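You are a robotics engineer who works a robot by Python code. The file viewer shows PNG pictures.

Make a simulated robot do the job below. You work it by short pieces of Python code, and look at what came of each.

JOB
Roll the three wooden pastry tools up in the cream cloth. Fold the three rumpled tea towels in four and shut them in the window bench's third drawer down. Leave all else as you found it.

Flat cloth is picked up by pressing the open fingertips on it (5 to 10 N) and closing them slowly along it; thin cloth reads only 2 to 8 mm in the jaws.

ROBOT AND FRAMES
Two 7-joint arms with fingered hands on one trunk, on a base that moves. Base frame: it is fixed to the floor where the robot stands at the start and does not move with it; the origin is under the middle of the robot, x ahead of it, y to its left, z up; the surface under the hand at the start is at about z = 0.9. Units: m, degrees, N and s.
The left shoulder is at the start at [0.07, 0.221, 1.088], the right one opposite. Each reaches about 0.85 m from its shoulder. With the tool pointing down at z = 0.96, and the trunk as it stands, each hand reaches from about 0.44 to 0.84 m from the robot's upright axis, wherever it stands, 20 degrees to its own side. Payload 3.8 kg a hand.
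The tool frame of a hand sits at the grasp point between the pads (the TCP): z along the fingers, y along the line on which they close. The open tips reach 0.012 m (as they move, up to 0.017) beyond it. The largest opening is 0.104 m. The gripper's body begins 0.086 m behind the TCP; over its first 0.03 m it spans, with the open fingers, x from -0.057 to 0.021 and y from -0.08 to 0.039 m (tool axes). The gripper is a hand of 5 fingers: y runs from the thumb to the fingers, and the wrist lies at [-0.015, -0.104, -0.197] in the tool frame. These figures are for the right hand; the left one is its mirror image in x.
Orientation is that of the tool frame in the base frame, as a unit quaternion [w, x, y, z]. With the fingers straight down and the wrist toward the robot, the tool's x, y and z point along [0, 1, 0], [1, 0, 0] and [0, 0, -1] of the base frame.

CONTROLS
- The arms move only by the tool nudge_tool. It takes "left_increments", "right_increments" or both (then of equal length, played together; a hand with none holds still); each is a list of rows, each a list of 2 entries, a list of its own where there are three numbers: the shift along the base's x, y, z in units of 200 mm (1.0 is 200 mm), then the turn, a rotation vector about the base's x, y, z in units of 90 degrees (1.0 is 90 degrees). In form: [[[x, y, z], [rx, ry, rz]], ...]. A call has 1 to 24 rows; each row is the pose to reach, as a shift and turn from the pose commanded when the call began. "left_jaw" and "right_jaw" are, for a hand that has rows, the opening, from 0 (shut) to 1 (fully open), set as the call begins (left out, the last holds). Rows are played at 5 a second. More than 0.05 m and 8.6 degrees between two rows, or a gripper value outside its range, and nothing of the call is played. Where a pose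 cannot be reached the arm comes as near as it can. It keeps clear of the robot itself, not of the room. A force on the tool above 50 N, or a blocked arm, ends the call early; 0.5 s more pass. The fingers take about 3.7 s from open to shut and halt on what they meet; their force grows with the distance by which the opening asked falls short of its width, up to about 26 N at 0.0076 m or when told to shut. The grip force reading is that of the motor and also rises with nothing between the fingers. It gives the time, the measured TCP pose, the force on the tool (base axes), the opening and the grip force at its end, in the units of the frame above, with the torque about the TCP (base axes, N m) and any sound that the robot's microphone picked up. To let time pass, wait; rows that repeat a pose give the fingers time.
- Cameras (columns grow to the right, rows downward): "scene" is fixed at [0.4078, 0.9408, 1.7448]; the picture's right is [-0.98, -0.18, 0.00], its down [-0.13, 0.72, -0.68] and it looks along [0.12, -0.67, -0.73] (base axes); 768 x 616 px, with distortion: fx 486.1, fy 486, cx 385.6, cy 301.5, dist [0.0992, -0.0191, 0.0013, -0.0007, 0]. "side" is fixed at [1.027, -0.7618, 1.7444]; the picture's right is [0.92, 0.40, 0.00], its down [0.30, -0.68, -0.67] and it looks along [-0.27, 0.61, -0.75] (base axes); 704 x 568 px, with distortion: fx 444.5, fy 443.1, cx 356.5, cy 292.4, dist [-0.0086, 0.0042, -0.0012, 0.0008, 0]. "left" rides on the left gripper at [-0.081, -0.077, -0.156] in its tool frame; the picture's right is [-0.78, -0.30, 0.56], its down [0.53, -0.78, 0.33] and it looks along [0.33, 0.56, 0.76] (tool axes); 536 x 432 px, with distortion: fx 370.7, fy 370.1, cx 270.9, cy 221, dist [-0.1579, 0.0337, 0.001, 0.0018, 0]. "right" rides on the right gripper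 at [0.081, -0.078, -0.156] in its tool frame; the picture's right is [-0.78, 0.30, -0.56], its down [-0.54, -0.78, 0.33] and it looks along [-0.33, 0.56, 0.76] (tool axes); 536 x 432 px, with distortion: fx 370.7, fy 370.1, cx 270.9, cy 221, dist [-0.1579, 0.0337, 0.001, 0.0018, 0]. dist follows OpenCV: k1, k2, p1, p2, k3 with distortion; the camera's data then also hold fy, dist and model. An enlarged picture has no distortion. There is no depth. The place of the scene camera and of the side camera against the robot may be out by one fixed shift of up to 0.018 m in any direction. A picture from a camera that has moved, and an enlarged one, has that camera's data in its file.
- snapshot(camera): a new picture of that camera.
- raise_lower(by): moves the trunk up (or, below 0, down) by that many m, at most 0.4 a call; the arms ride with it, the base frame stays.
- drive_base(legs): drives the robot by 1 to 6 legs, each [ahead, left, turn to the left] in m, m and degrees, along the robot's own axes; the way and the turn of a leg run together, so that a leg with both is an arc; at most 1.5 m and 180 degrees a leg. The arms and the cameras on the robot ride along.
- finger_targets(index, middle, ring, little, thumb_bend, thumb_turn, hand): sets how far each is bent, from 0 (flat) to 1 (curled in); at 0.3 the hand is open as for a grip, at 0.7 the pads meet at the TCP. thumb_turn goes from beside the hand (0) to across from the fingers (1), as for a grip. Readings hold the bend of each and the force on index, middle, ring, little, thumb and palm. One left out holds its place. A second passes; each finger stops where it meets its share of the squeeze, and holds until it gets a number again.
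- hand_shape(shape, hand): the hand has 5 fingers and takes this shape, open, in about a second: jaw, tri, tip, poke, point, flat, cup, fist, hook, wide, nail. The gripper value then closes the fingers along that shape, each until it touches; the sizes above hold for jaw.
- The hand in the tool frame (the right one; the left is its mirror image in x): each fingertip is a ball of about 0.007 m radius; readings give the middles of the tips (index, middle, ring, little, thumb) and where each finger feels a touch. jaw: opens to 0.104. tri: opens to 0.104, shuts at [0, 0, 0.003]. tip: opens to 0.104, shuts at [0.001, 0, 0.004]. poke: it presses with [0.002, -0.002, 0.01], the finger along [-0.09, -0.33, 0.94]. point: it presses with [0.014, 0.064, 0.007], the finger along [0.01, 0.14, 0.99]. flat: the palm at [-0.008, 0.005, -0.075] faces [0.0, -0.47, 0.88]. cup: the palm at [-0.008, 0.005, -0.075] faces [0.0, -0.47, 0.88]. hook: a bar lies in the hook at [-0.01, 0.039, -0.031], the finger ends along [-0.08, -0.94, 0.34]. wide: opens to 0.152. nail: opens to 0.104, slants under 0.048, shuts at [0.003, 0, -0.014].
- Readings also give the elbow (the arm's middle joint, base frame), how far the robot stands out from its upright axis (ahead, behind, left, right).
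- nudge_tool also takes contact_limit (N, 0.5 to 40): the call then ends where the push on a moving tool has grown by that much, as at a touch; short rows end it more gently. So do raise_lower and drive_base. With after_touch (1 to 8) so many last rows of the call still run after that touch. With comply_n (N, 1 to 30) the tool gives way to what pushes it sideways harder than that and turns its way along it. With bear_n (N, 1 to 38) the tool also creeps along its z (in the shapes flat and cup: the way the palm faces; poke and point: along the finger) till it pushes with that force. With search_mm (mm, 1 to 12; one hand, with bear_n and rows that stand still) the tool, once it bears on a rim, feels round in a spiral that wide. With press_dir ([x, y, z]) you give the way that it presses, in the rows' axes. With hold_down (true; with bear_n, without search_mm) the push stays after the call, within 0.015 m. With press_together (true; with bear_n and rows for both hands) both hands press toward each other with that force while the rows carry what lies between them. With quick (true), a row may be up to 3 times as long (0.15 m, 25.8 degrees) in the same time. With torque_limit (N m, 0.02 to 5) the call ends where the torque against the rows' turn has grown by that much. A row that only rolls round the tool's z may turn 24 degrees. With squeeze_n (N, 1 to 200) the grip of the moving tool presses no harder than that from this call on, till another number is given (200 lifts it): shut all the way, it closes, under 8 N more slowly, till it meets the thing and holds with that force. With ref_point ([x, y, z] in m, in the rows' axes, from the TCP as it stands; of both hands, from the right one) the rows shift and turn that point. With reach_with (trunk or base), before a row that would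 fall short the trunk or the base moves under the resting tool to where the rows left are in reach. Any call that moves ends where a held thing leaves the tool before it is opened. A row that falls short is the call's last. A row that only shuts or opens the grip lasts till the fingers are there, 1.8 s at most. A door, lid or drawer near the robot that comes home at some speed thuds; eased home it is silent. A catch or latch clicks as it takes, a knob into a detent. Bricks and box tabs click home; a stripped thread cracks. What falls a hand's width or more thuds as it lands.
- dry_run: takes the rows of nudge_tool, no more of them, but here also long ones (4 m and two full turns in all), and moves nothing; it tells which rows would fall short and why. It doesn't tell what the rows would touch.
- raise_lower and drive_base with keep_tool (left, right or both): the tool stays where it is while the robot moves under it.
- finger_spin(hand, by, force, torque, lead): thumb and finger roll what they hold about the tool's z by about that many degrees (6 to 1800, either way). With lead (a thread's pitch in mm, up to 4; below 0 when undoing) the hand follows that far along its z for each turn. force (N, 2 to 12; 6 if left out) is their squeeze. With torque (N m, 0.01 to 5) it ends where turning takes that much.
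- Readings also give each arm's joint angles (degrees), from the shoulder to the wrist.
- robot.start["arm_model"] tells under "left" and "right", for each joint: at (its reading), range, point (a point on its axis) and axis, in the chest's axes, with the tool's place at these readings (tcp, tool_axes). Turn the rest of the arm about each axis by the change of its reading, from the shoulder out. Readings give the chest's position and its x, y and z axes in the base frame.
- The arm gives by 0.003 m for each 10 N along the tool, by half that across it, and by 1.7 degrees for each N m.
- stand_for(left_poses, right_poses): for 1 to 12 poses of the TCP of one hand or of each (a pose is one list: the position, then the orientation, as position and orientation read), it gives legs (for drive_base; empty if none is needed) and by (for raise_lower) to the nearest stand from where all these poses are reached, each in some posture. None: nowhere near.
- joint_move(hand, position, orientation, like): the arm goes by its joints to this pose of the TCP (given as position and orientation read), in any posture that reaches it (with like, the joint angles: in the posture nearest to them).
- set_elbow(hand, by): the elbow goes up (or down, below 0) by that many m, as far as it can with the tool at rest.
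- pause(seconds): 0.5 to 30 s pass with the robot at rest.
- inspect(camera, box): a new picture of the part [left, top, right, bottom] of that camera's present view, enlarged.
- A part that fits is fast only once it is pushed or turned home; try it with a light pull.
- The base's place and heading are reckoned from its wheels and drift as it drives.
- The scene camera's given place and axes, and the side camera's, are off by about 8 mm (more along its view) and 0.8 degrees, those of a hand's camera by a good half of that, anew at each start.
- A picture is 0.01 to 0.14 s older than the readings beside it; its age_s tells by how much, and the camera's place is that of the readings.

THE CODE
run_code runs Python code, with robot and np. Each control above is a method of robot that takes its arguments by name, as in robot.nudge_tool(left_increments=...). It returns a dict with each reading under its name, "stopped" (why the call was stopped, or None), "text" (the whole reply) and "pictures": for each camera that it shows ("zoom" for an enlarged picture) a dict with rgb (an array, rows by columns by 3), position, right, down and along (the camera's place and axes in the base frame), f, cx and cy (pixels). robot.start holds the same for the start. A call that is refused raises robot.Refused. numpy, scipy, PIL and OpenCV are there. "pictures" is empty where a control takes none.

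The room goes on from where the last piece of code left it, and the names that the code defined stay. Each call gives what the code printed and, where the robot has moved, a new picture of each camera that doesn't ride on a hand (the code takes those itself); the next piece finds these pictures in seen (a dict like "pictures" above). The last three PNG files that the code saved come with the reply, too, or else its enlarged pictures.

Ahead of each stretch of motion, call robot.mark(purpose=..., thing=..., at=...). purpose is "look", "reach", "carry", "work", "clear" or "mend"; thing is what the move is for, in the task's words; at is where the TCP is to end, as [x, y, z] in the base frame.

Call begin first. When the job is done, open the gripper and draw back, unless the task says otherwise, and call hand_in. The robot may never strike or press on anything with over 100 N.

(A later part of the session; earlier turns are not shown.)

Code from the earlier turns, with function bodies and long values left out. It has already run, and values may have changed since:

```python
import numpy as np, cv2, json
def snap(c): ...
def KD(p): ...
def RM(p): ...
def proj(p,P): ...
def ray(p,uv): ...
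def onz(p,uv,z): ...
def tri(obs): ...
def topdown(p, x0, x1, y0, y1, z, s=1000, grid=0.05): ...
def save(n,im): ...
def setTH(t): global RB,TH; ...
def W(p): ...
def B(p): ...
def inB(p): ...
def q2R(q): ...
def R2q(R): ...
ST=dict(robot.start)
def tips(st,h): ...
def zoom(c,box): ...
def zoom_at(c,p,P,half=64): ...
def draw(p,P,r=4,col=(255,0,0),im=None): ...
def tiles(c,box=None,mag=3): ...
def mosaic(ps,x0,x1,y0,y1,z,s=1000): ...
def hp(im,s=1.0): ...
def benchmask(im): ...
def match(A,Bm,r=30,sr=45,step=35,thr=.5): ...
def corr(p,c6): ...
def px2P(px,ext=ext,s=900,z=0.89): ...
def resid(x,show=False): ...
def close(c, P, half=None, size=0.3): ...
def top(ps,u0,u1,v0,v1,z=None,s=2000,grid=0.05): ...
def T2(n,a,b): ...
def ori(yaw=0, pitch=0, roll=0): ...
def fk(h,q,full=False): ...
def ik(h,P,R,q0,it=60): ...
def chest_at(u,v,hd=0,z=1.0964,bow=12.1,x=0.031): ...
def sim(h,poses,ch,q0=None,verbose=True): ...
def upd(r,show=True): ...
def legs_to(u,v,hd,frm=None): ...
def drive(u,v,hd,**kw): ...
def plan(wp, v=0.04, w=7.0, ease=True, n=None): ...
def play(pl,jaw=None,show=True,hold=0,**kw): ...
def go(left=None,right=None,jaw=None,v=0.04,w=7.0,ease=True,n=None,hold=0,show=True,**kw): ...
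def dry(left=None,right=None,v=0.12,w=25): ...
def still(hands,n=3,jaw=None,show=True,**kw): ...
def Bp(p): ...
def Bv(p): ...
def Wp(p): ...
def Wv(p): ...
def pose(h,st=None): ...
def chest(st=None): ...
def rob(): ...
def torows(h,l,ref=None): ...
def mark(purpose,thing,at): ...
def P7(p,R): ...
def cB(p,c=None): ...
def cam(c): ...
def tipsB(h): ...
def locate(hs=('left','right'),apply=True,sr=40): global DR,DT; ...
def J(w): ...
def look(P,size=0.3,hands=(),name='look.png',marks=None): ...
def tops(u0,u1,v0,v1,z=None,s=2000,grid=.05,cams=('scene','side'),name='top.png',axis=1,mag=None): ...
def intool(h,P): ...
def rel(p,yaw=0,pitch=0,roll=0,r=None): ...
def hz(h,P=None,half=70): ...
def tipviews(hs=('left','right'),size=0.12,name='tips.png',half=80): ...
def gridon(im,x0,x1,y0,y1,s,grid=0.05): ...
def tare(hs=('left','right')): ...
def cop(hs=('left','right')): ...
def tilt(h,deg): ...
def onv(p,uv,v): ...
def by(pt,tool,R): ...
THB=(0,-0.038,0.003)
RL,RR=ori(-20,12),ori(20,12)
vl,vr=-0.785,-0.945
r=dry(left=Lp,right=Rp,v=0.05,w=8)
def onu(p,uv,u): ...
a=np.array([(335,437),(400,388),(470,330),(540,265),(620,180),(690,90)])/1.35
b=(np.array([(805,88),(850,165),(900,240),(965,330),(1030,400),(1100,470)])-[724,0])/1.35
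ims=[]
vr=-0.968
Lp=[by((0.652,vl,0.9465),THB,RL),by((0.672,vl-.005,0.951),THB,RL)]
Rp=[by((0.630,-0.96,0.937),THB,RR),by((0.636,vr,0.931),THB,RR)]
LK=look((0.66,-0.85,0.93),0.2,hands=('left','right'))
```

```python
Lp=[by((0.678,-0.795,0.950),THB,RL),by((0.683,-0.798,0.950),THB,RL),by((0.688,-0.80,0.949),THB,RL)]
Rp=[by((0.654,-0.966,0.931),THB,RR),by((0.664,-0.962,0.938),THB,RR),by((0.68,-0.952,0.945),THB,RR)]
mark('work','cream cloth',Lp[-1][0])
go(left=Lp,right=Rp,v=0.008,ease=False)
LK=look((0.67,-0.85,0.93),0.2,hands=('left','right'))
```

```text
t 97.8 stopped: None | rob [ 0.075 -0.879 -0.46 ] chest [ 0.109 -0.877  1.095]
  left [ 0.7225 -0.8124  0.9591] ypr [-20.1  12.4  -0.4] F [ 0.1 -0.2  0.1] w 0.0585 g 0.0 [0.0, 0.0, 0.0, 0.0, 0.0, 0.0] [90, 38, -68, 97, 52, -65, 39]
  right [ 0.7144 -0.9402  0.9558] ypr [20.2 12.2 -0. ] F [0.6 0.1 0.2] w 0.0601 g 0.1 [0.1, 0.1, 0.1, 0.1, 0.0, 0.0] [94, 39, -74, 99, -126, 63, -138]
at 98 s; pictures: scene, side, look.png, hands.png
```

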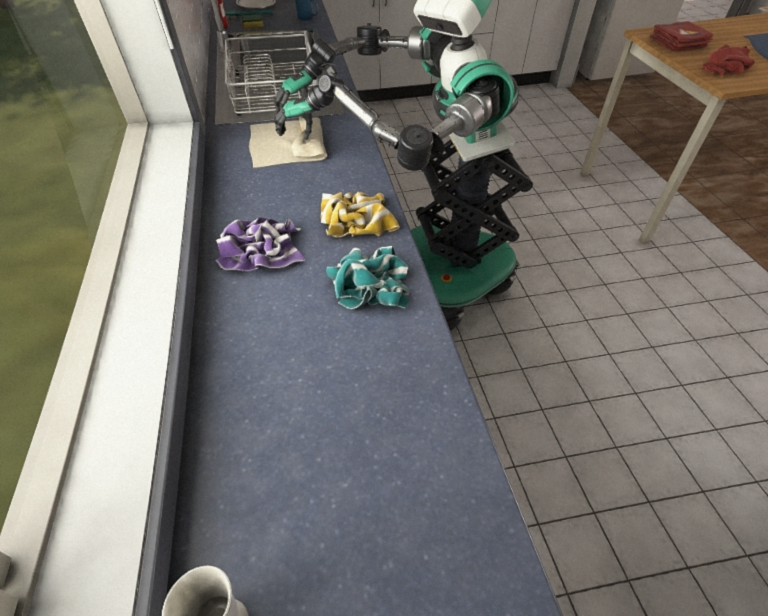

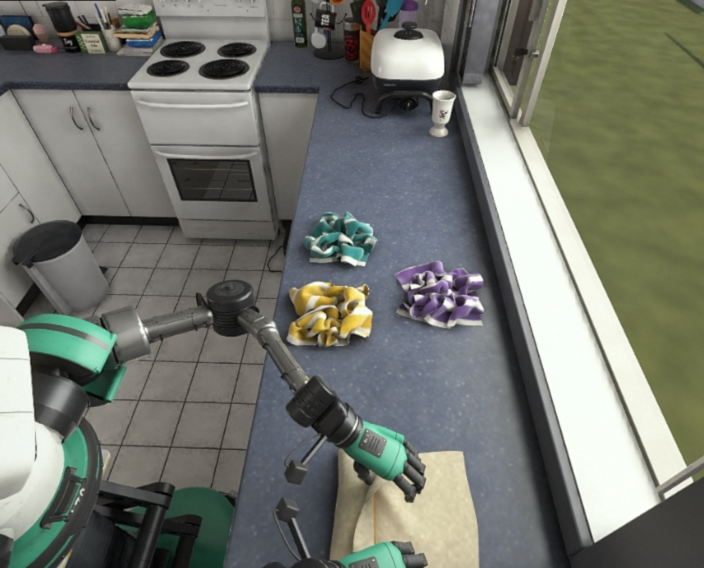

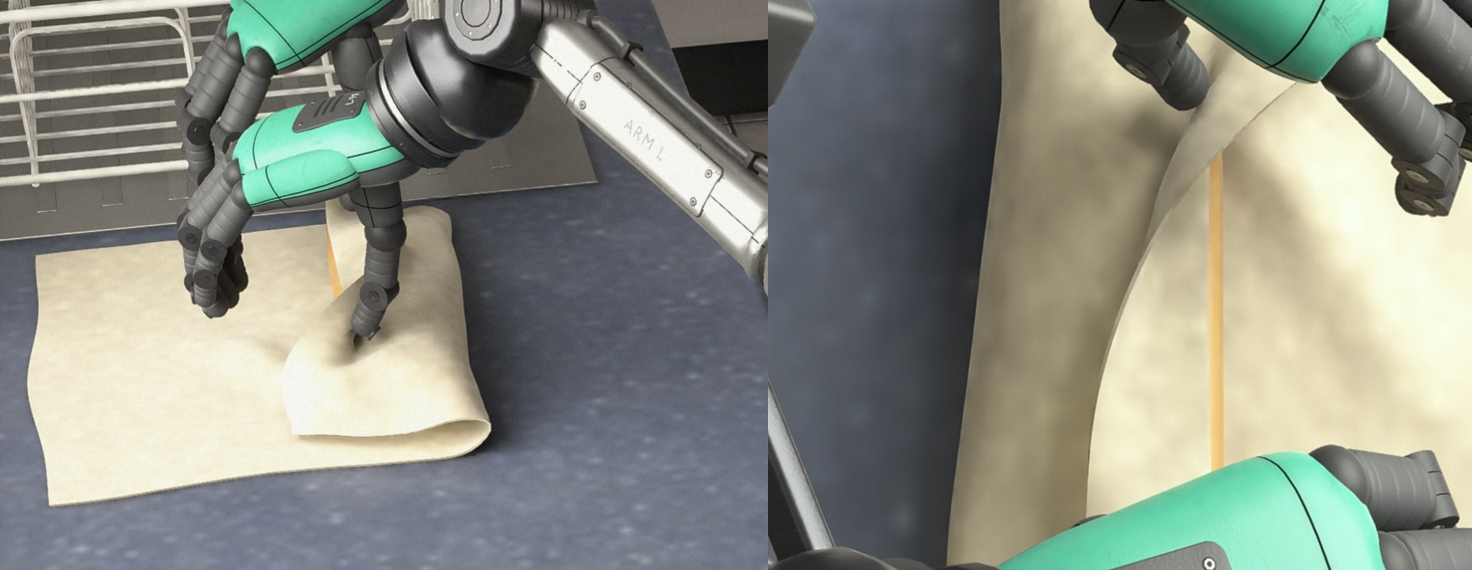

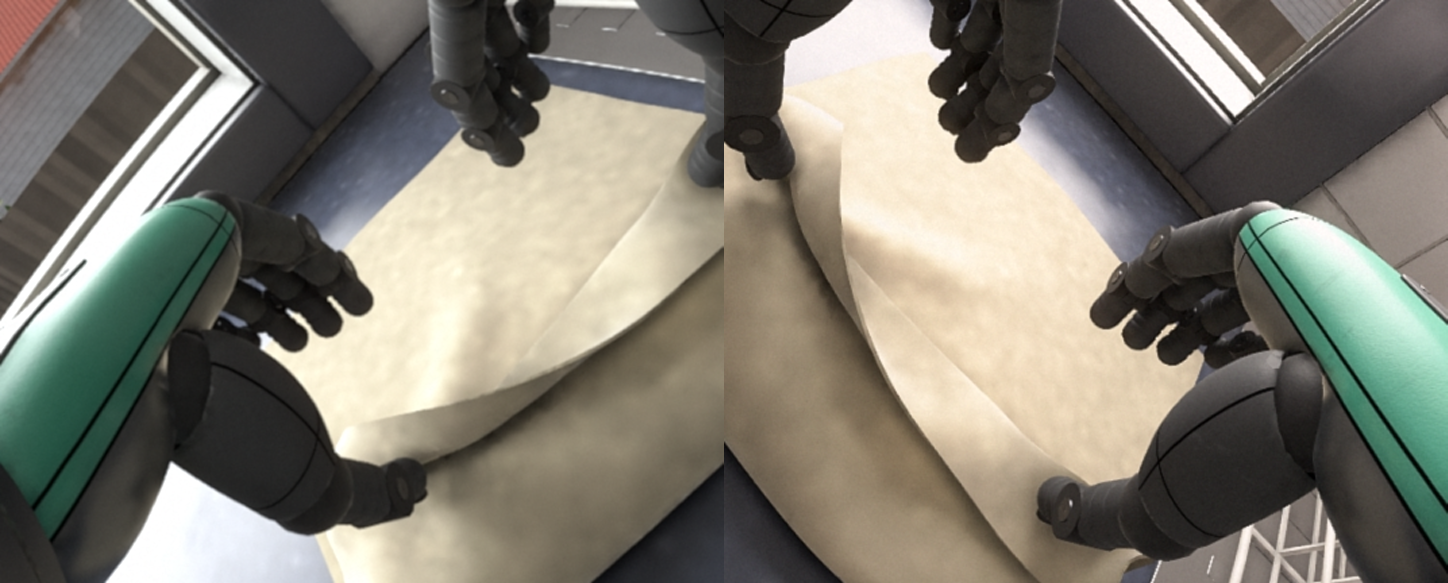

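```python
prr,_=pose('right')
Lp=[by((0.688,-0.802,0.9485),THB,RL),by((0.687,-0.82,0.9475),THB,RL),by((0.686,-0.88,0.9465),THB,RL),by((0.69,-0.955,0.9445),THB,RL)]
Rp=[(prr+[-.01,-.01,.025],None),((0.58,-1.01,1.0),ori(15,5)),((0.50,-1.075,1.0),ori(10,0)),((0.475,-1.10,1.0),ori(8,0))]
r=dry(left=Lp,right=Rp,v=0.05)
if 'every row' in r['text']:
    mark('mend','cream cloth',Lp[-1][0])
    go(left=Lp[:2],right=Rp[:2],v=0.03,ease=False,show=False)
    go(left=Lp[2:],right=Rp[2:],v=0.014,ease=False)
LK=look((0.67,-0.85,0.93),0.25,hands=('left','right'))
```

```text
dry: every row is in reach
left fingertips at the last pose, as now bent (base frame): [[1.078, -0.649, 0.96], [1.078, -0.632, 0.96], [1.078, -0.615, 0.964], [1.077, -0.601, 0.977], [1.005, -0.644, 0.945]]
right fingertips at the last pose, as now bent (base frame): [[0.885, -0.834, 0.996], [0.894, -0.849, 0.996], [0.902, -0.863, 1.0], [0.912, -0.875, 1.012], [0.822, -0.876, 0.997]]
t 102.7 stopped: None | rob [ 0.075 -0.879 -0.46 ] chest [ 0.108 -0.877  1.096]
  left [ 0.7244 -0.9672  0.9546] ypr [-20.   12.3   0.1] F [0.3 0.2 0.1] w 0.0585 g 0.1 [0.0, 0.0, 0.0, 0.0, 0.0, 0.0] [93, 12, -72, 80, 43, -69, 48]
  right [ 0.4751 -1.0998  0.9991] ypr [ 8.2  0.1 -0.1] F [-0.2  0.1  0.1] w 0.0601 g 0.1 [0.1, 0.1, 0.0, 0.1, 0.0, 0.0] [97, 86, -59, 143, -98, 82, -130]
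at 103 s; pictures: scene, side, look.png, hands.png
```

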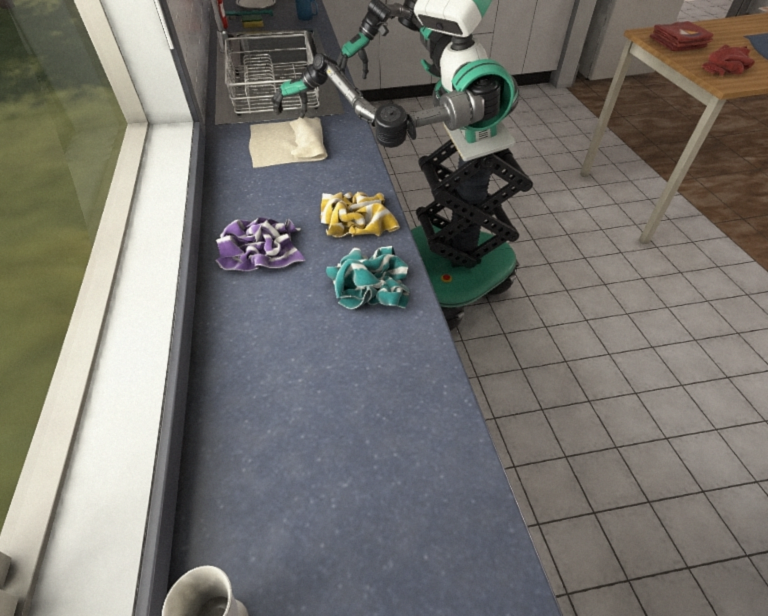

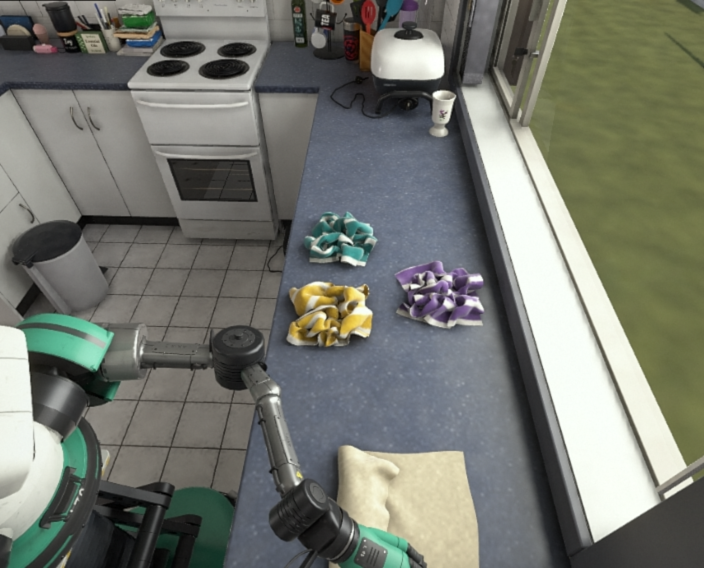

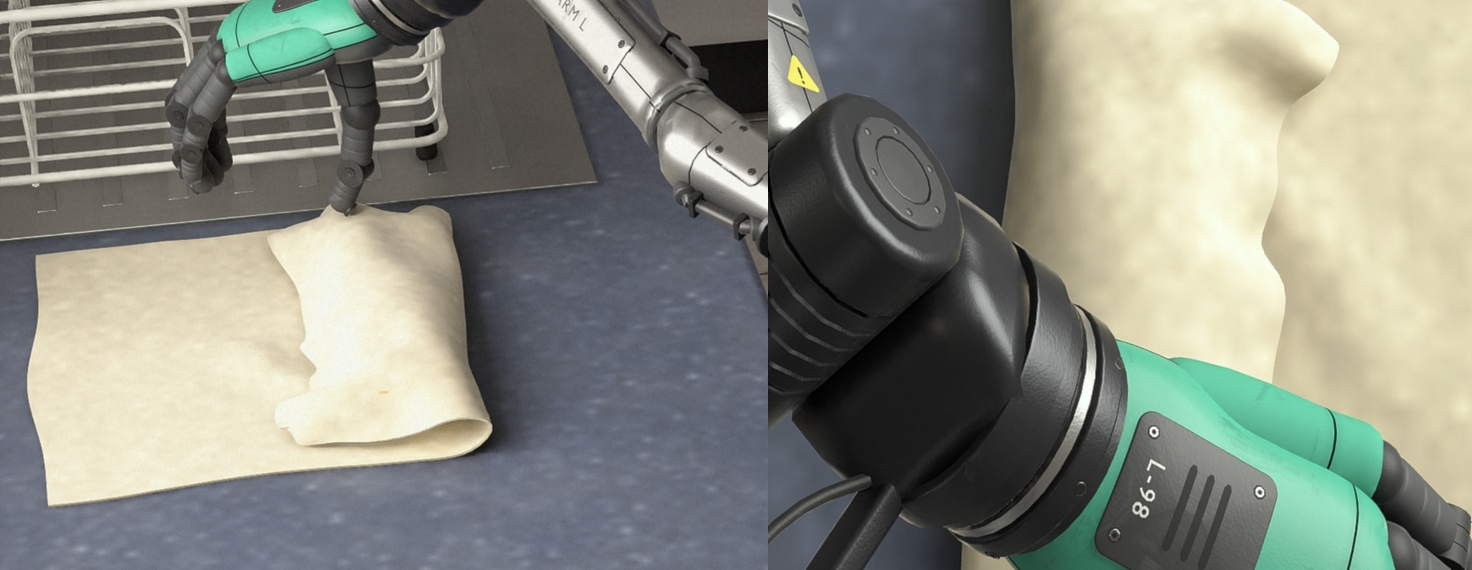

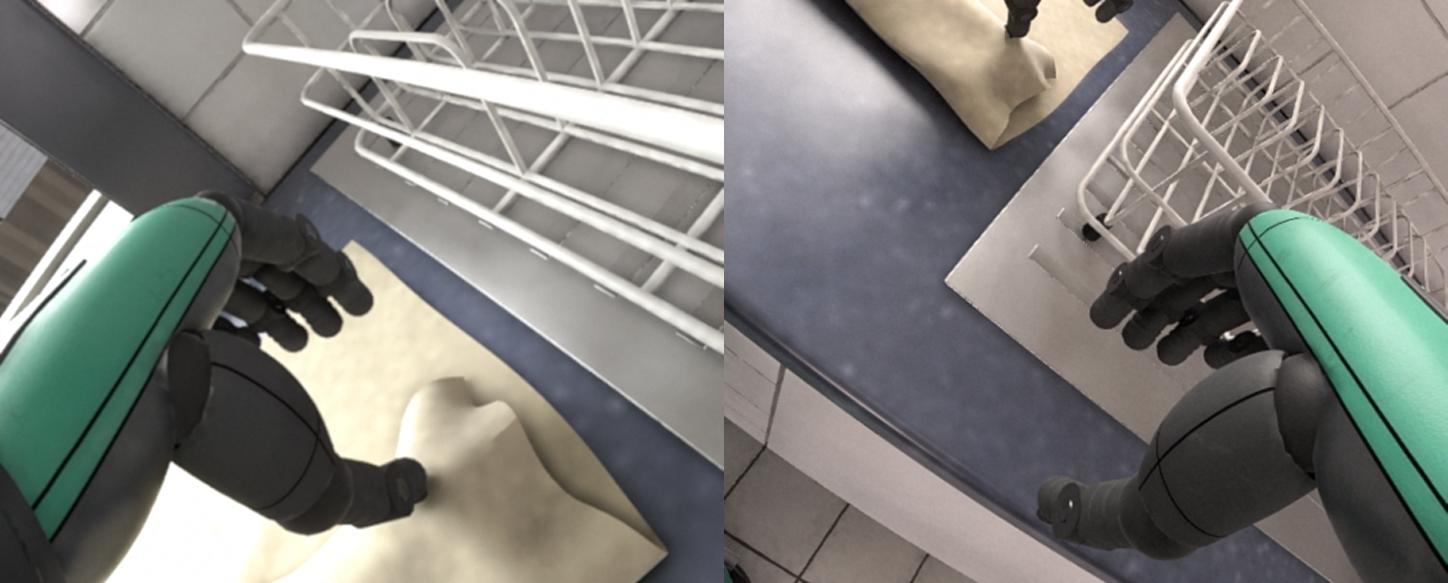

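```python
Lp=[((0.705,-0.94,0.972),ori(-14,8)),((0.672,-0.885,0.968),ori(-3,1)),((0.666,-0.876,0.94),ori(0,0))]
mark('reach','cream cloth',(0.666,-0.876,0.917))
go(left=Lp,jaw={'left':J(0.09)},v=0.02,show=False)
o=tops(0.58,0.92,-1.04,-0.68,z=0.91,s=1400,grid=.02,cams=('side','left','scene'))
LK=look((0.67,-0.85,0.93),0.25,hands=('left','right'))
print(tipsB('left').round(3))
```

```text
[[ 0.718 -0.881  0.936]
 [ 0.718 -0.865  0.936]
 [ 0.718 -0.847  0.939]
 [ 0.717 -0.833  0.956]
 [ 0.612 -0.876  0.938]]
at 105 s; pictures: scene, side, top.png, look.png, hands.png
```

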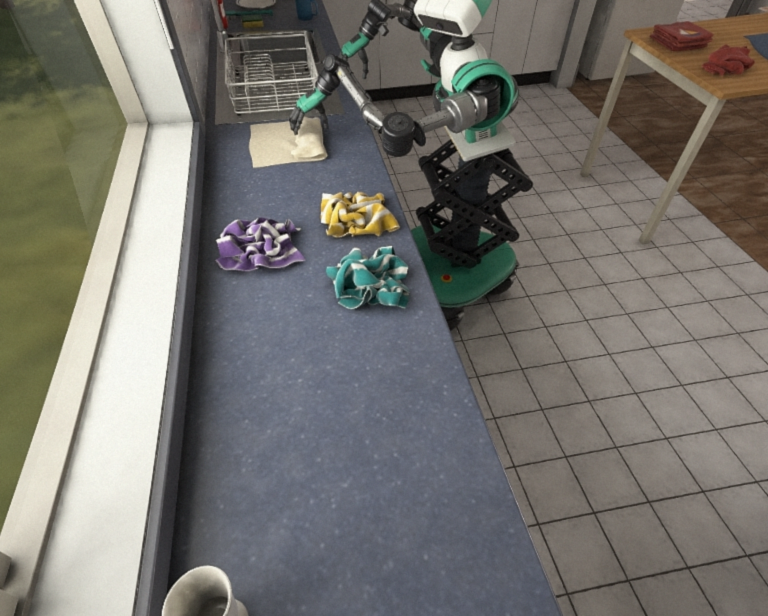

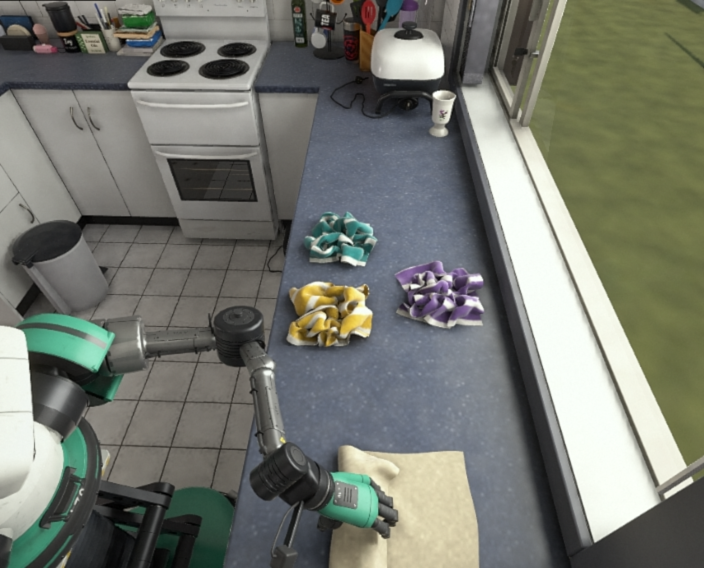

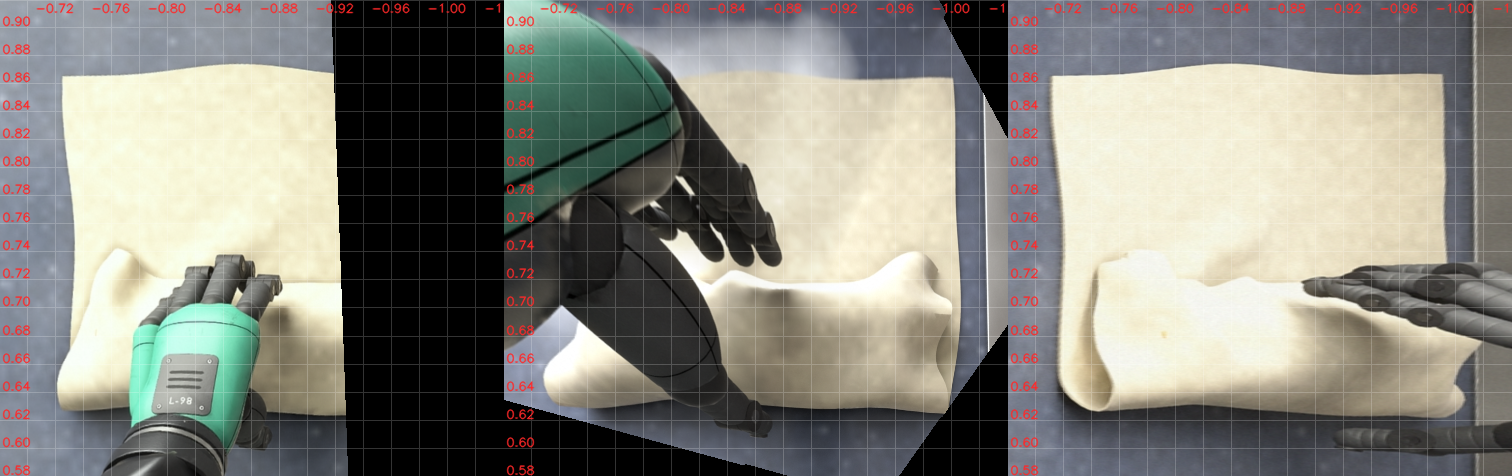

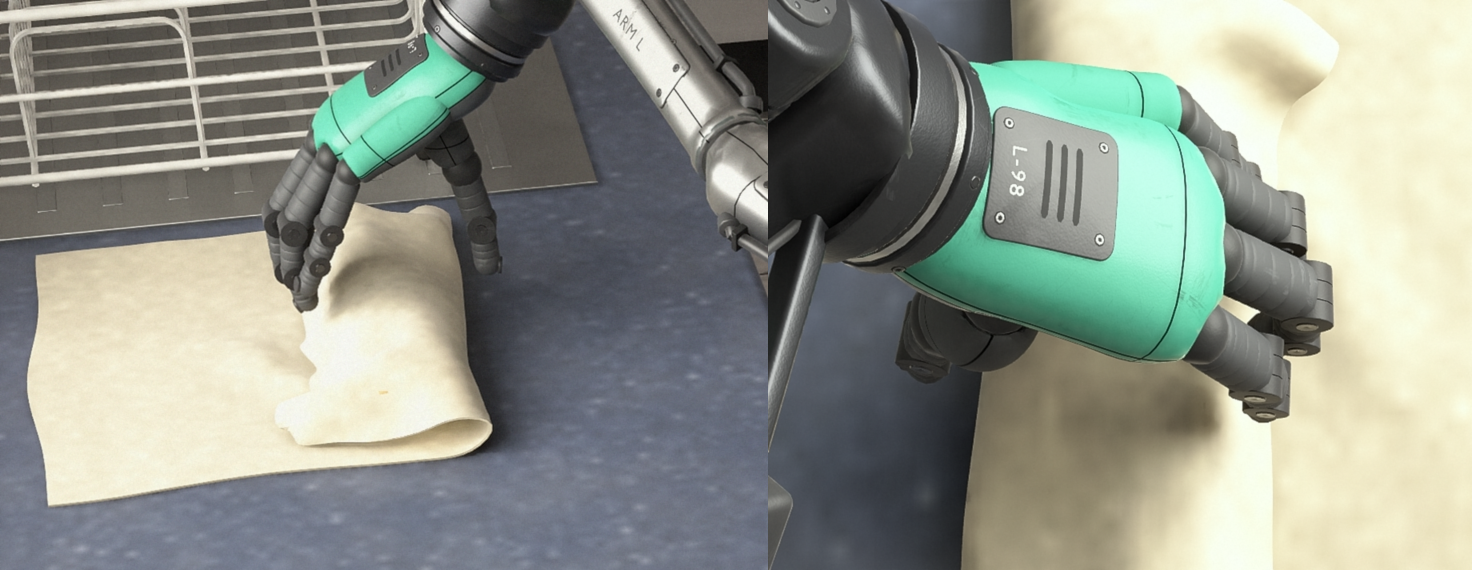

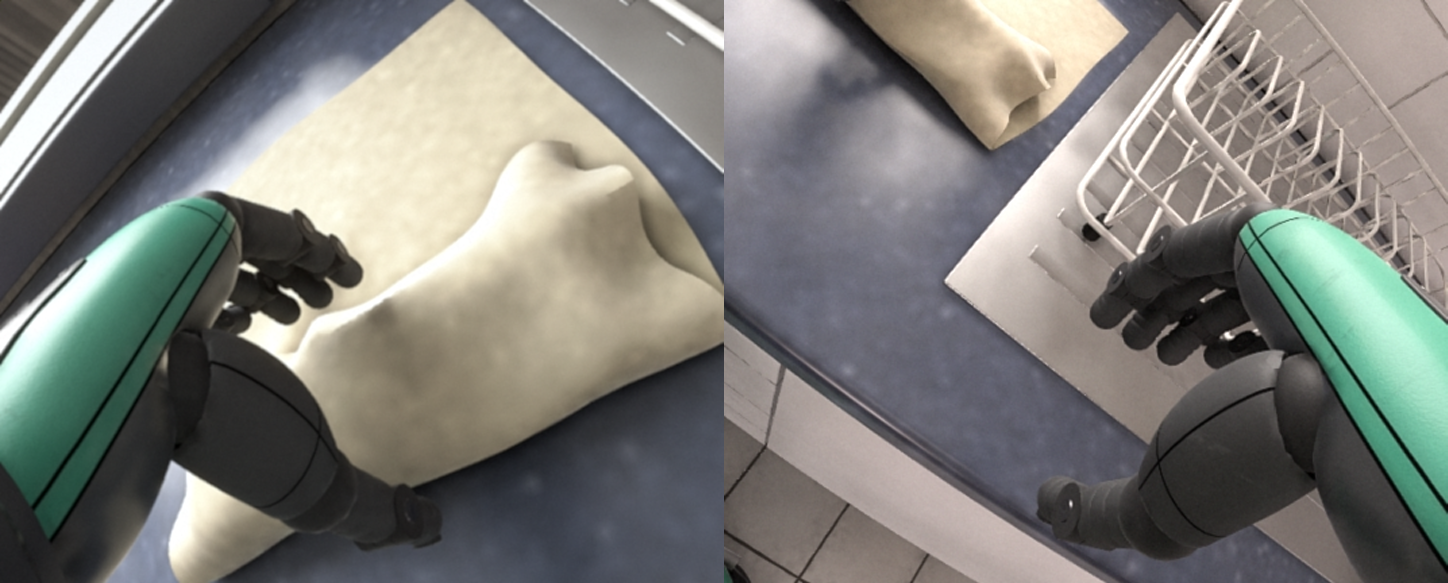

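```python
mark('work','cream cloth',(0.668,-0.876,0.917))
go(left=[((0.672,-0.876,0.93),None),((0.672,-0.876,0.917),None)],jaw={'left':1.0},n=5,show=False)
go(left=[((0.668,-0.876,0.917),None)],jaw={'left':J(0.04)},n=7,ease=False,hold=1,squeeze_n=6)
print(tipsB('left').round(3))
LK=look((0.67,-0.85,0.93),0.25,hands=('left','right'))
```

```text
t 110.0 stopped: None | rob [ 0.075 -0.879 -0.46 ] chest [ 0.108 -0.877  1.095]
  left [ 0.6682 -0.8761  0.9177] ypr [ 0.3 -0.3 -0.2] F [ 1.1 -0.2  1.3] w 0.0523 g 6.0 [0.2, 0.3, 0.0, 0.0, 0.0, 0.0] [91, 22, -73, 94, 47, -89, 66]
  right [ 0.4754 -1.1001  0.9994] ypr [ 8.2 -0.   0. ] F [-0.1  0.1  0.1] w 0.0601 g 0.0 [0.0, 0.0, 0.0, 0.0, 0.0, 0.0] [98, 86, -59, 143, -97, 82, -130]
[[ 0.7   -0.882  0.914]
 [ 0.698 -0.865  0.913]
 [ 0.698 -0.849  0.916]
 [ 0.695 -0.833  0.929]
 [ 0.63  -0.877  0.915]]
at 110 s; pictures: scene, side, look.png, hands.png
```

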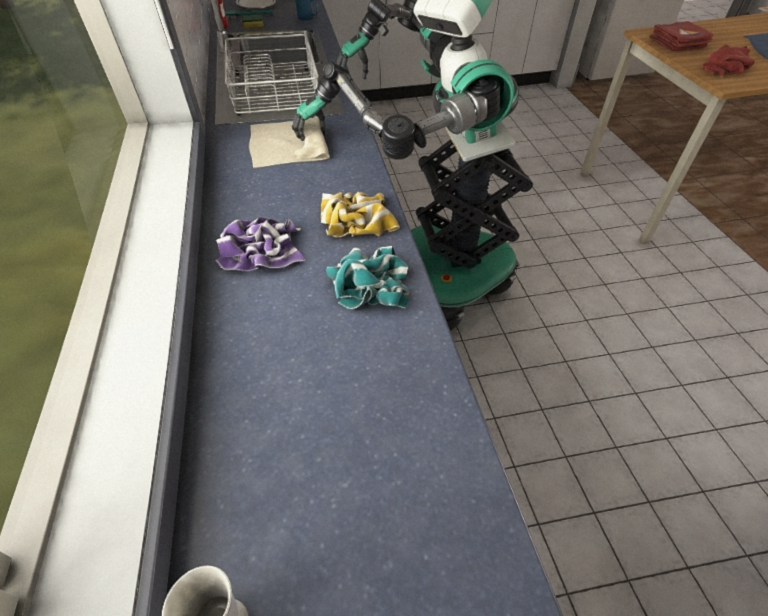

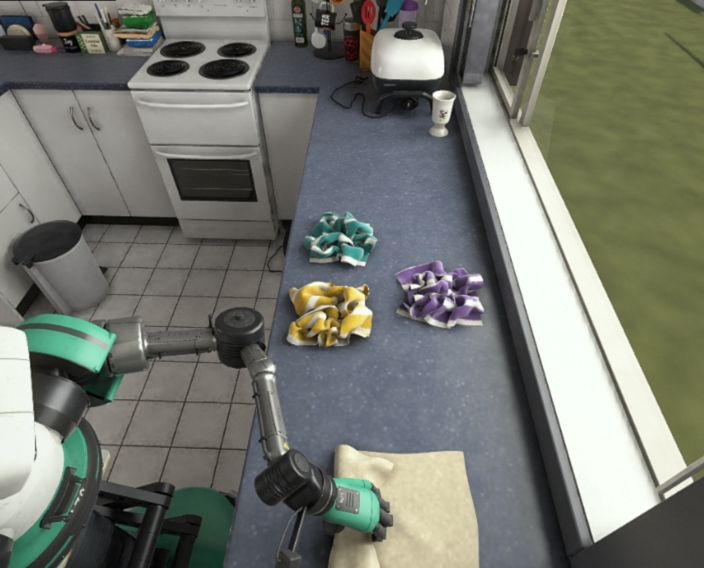

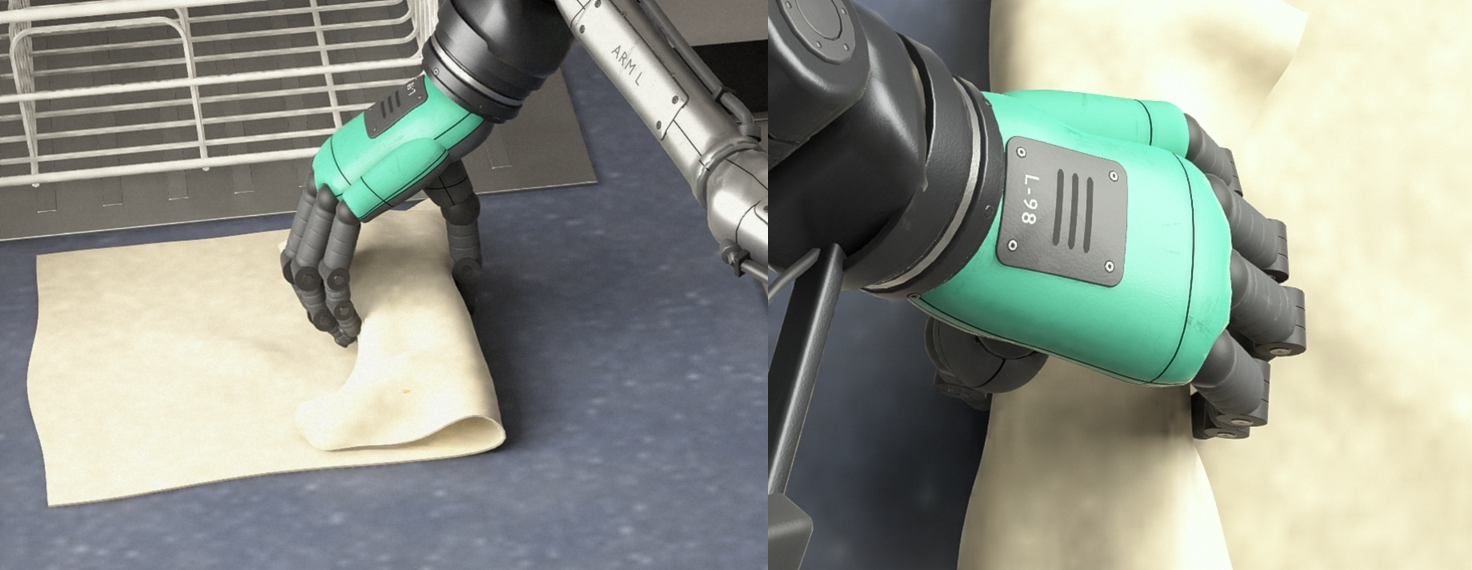

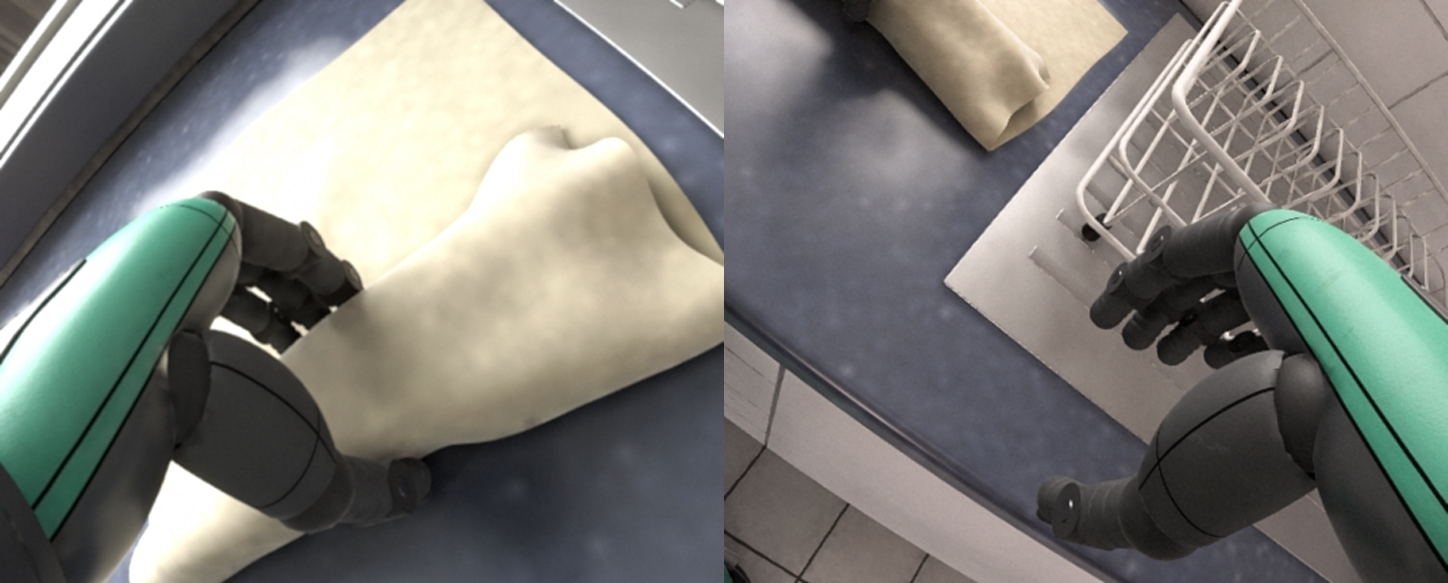

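```python
pl,_=pose('left')
mark('reach','cream cloth',(0.62,-0.872,0.89))
go(left=[(pl+[0,0,.002],None)],jaw={'left':J(0.072)},n=3,ease=False,show=False)
go(left=[(pl+[0,0,.035],None),((0.635,-0.874,0.975),ori(0,14))],v=0.025,show=False)
upd(robot.hand_shape(shape='flat',hand='left'))
print(np.array(ST['left_fingertips']),ST['left_bend'])
p,R=pose('left'); print(((np.array(ST['left_fingertips'])-[0.008,0.005,-0.075])@np.array([[0,0.88,0.47],[0,-0.47,0.88],[1,0,0]]).T).round(4))
LK=look((0.67,-0.85,0.96),0.3,hands=('left','right'))
```

```text
t 114.2 stopped: None | rob [ 0.075 -0.879 -0.46 ] chest [ 0.108 -0.877  1.095]
  left [ 0.6344 -0.8741  0.9745] ypr [-0.1 14.1 -0.1] F [ 0.6 -0.1  0.1] w 0.0 g 0.0 [0.0, 0.1, 0.0, 0.1, 0.0, 0.0] [94, 27, -73, 112, 38, -94, 74]
  right [ 0.4755 -1.1     0.9995] ypr [ 8.2 -0.   0. ] F [ 0.1 -0.   0. ] w 0.0601 g 0.1 [0.0, 0.1, 0.0, 0.0, 0.0, 0.1] [98, 86, -59, 143, -97, 82, -130]
[[-0.0128  0.0965 -0.0237]
 [ 0.0115  0.1034 -0.0168]
 [ 0.0321  0.091  -0.0175]
 [ 0.0544  0.0719 -0.0314]
 [-0.0455  0.0531 -0.046 ]] [0.01, 0.02, 0.06, 0.06, 0.32, 0.09]
[[ 0.1046  0.0021 -0.0208]
 [ 0.1139  0.005   0.0035]
 [ 0.1027  0.0102  0.0241]
 [ 0.0794  0.0069  0.0464]
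 [ 0.056   0.0029 -0.0535]]
at 114 s; pictures: scene, side, look.png, hands.png
```

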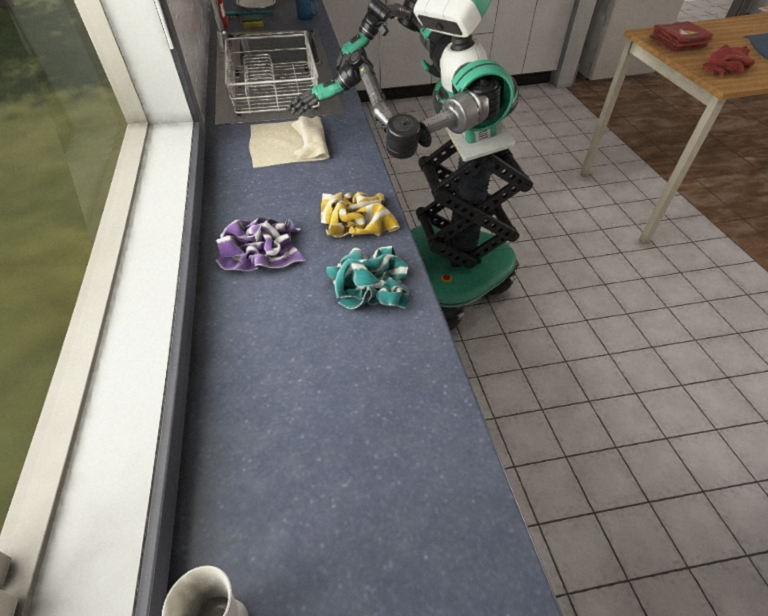

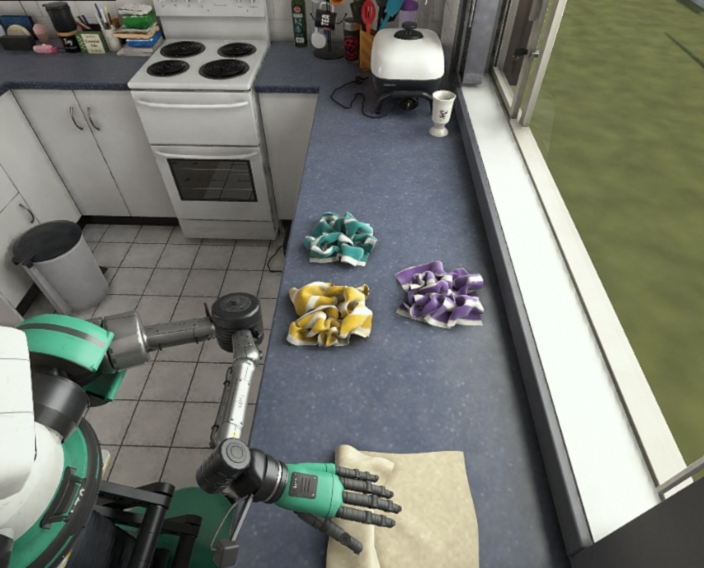

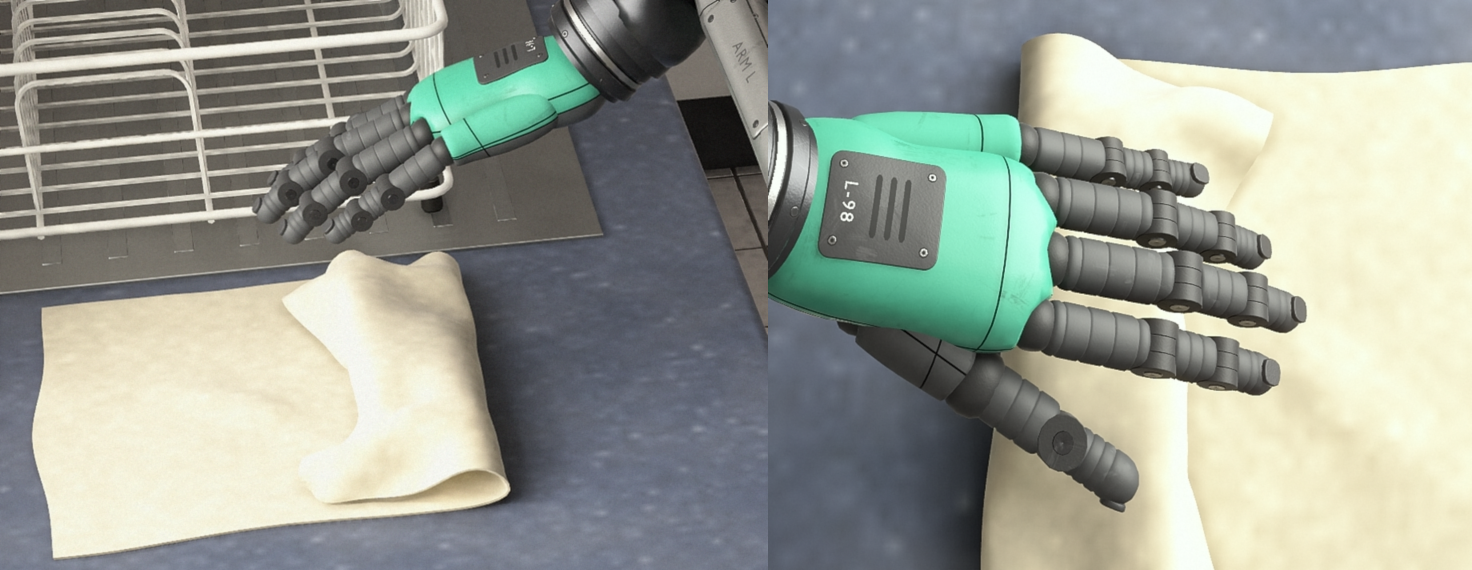

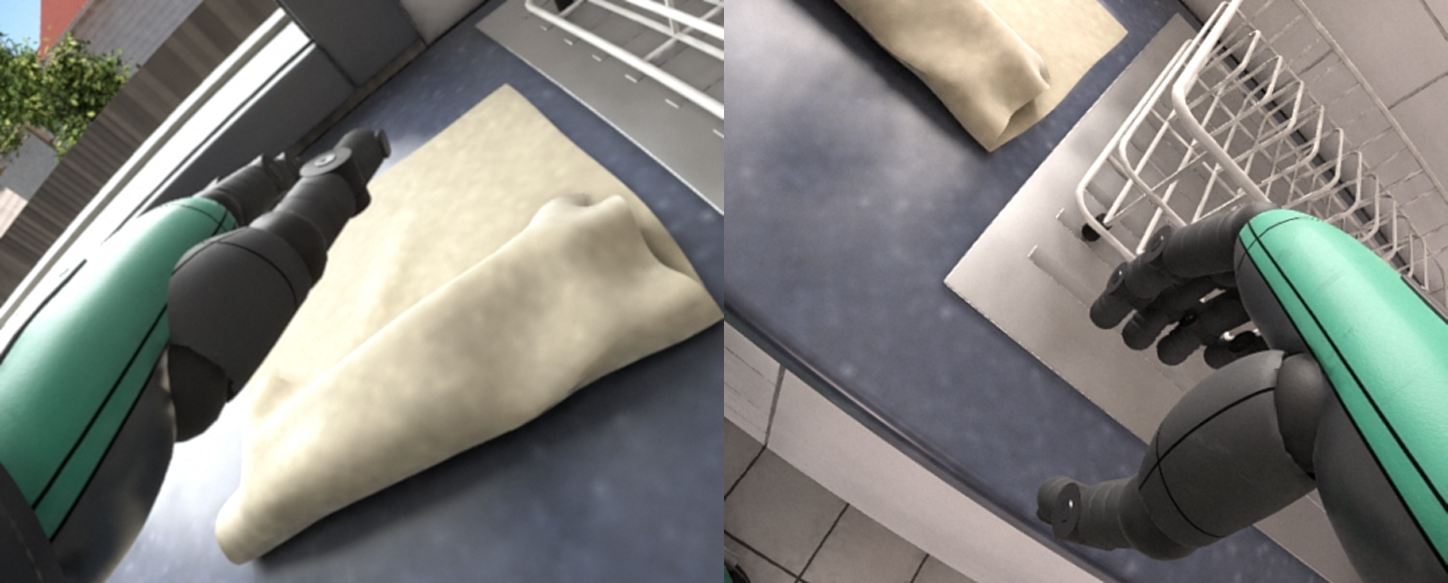

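```python
MID=(0.0115,0.1034,-0.0168); RF=ori(0,26)
Lp=[by((0.70,-0.864,0.985),MID,ori(0,24)),by((0.698,-0.864,0.958),MID,RF)]
r=dry(left=Lp+[by((0.86,-0.864,0.945),MID,RF),by((0.97,-0.864,0.945),MID,RF)],v=0.06)
if 'every row' in r['text']:
    mark('reach','cream cloth',Lp[-1][0])
    go(left=Lp,v=0.025,show=False); tare(('left',))
    still(['left'],4,bear_n=5)
    pl,_=pose('left'); mark('work','cream cloth',pl+[.15,0,0])
    go(left=[(pl+[.055,0,-.002],None)],v=0.005,ease=False,bear_n=5)
    print(tipsB('left').round(3))
LK=look((0.70,-0.85,0.93),0.3,hands=('left','right'))
```

```text
dry: every row is in reach
left fingertips at the last pose, as now bent (base frame): [[1.232, -0.484, 0.947], [1.234, -0.458, 0.945], [1.215, -0.443, 0.94], [1.186, -0.431, 0.944], [1.2, -0.533, 0.949]]
t 116.9 stopped: None | rob [ 0.075 -0.879 -0.46 ] chest [ 0.108 -0.877  1.095]
  left [ 0.6119 -0.8753  0.8897] ypr [-0.1 25.8  0.2] F [ 0.3 -0.2 -0.2] w 0.0959 g 0.1 [0.0, 0.0, 0.0, 0.0, 0.0, 0.1] [86, 31, -87, 122, 13, -91, 87]
  right [ 0.4756 -1.1     0.9995] ypr [ 8.2 -0.   0. ] F [ 0.2  0.  -0.3] w 0.0601 g 0.1 [0.1, 0.0, 0.1, 0.0, 0.0, 0.0] [98, 86, -59, 143, -97, 82, -130]
t 119.8 stopped: None | rob [ 0.075 -0.879 -0.46 ] chest [ 0.108 -0.877  1.095]
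  left [ 0.6664 -0.8762  0.8728] ypr [-0.2 26.1  0. ] F [-0.5 -0.4  3.4] w 0.0959 g 0.1 [0.0, 0.1, 0.1, 0.0, 1.7, 0.1] [85, 29, -86, 110, 11, -82, 85]
  right [ 0.4752 -1.0999  0.9997] ypr [ 8.2 -0.   0. ] F [ 0.1  0.1 -0.3] w 0.0601 g 0.0 [0.0, 0.0, 0.0, 0.1, 0.0, 0.0] [98, 86, -59, 143, -97, 82, -130]
[[ 0.742 -0.888  0.937]
 [ 0.753 -0.866  0.937]
 [ 0.744 -0.845  0.938]
 [ 0.719 -0.822  0.94 ]
 [ 0.696 -0.918  0.941]]
at 120 s; pictures: scene, side, look.png, hands.png
```

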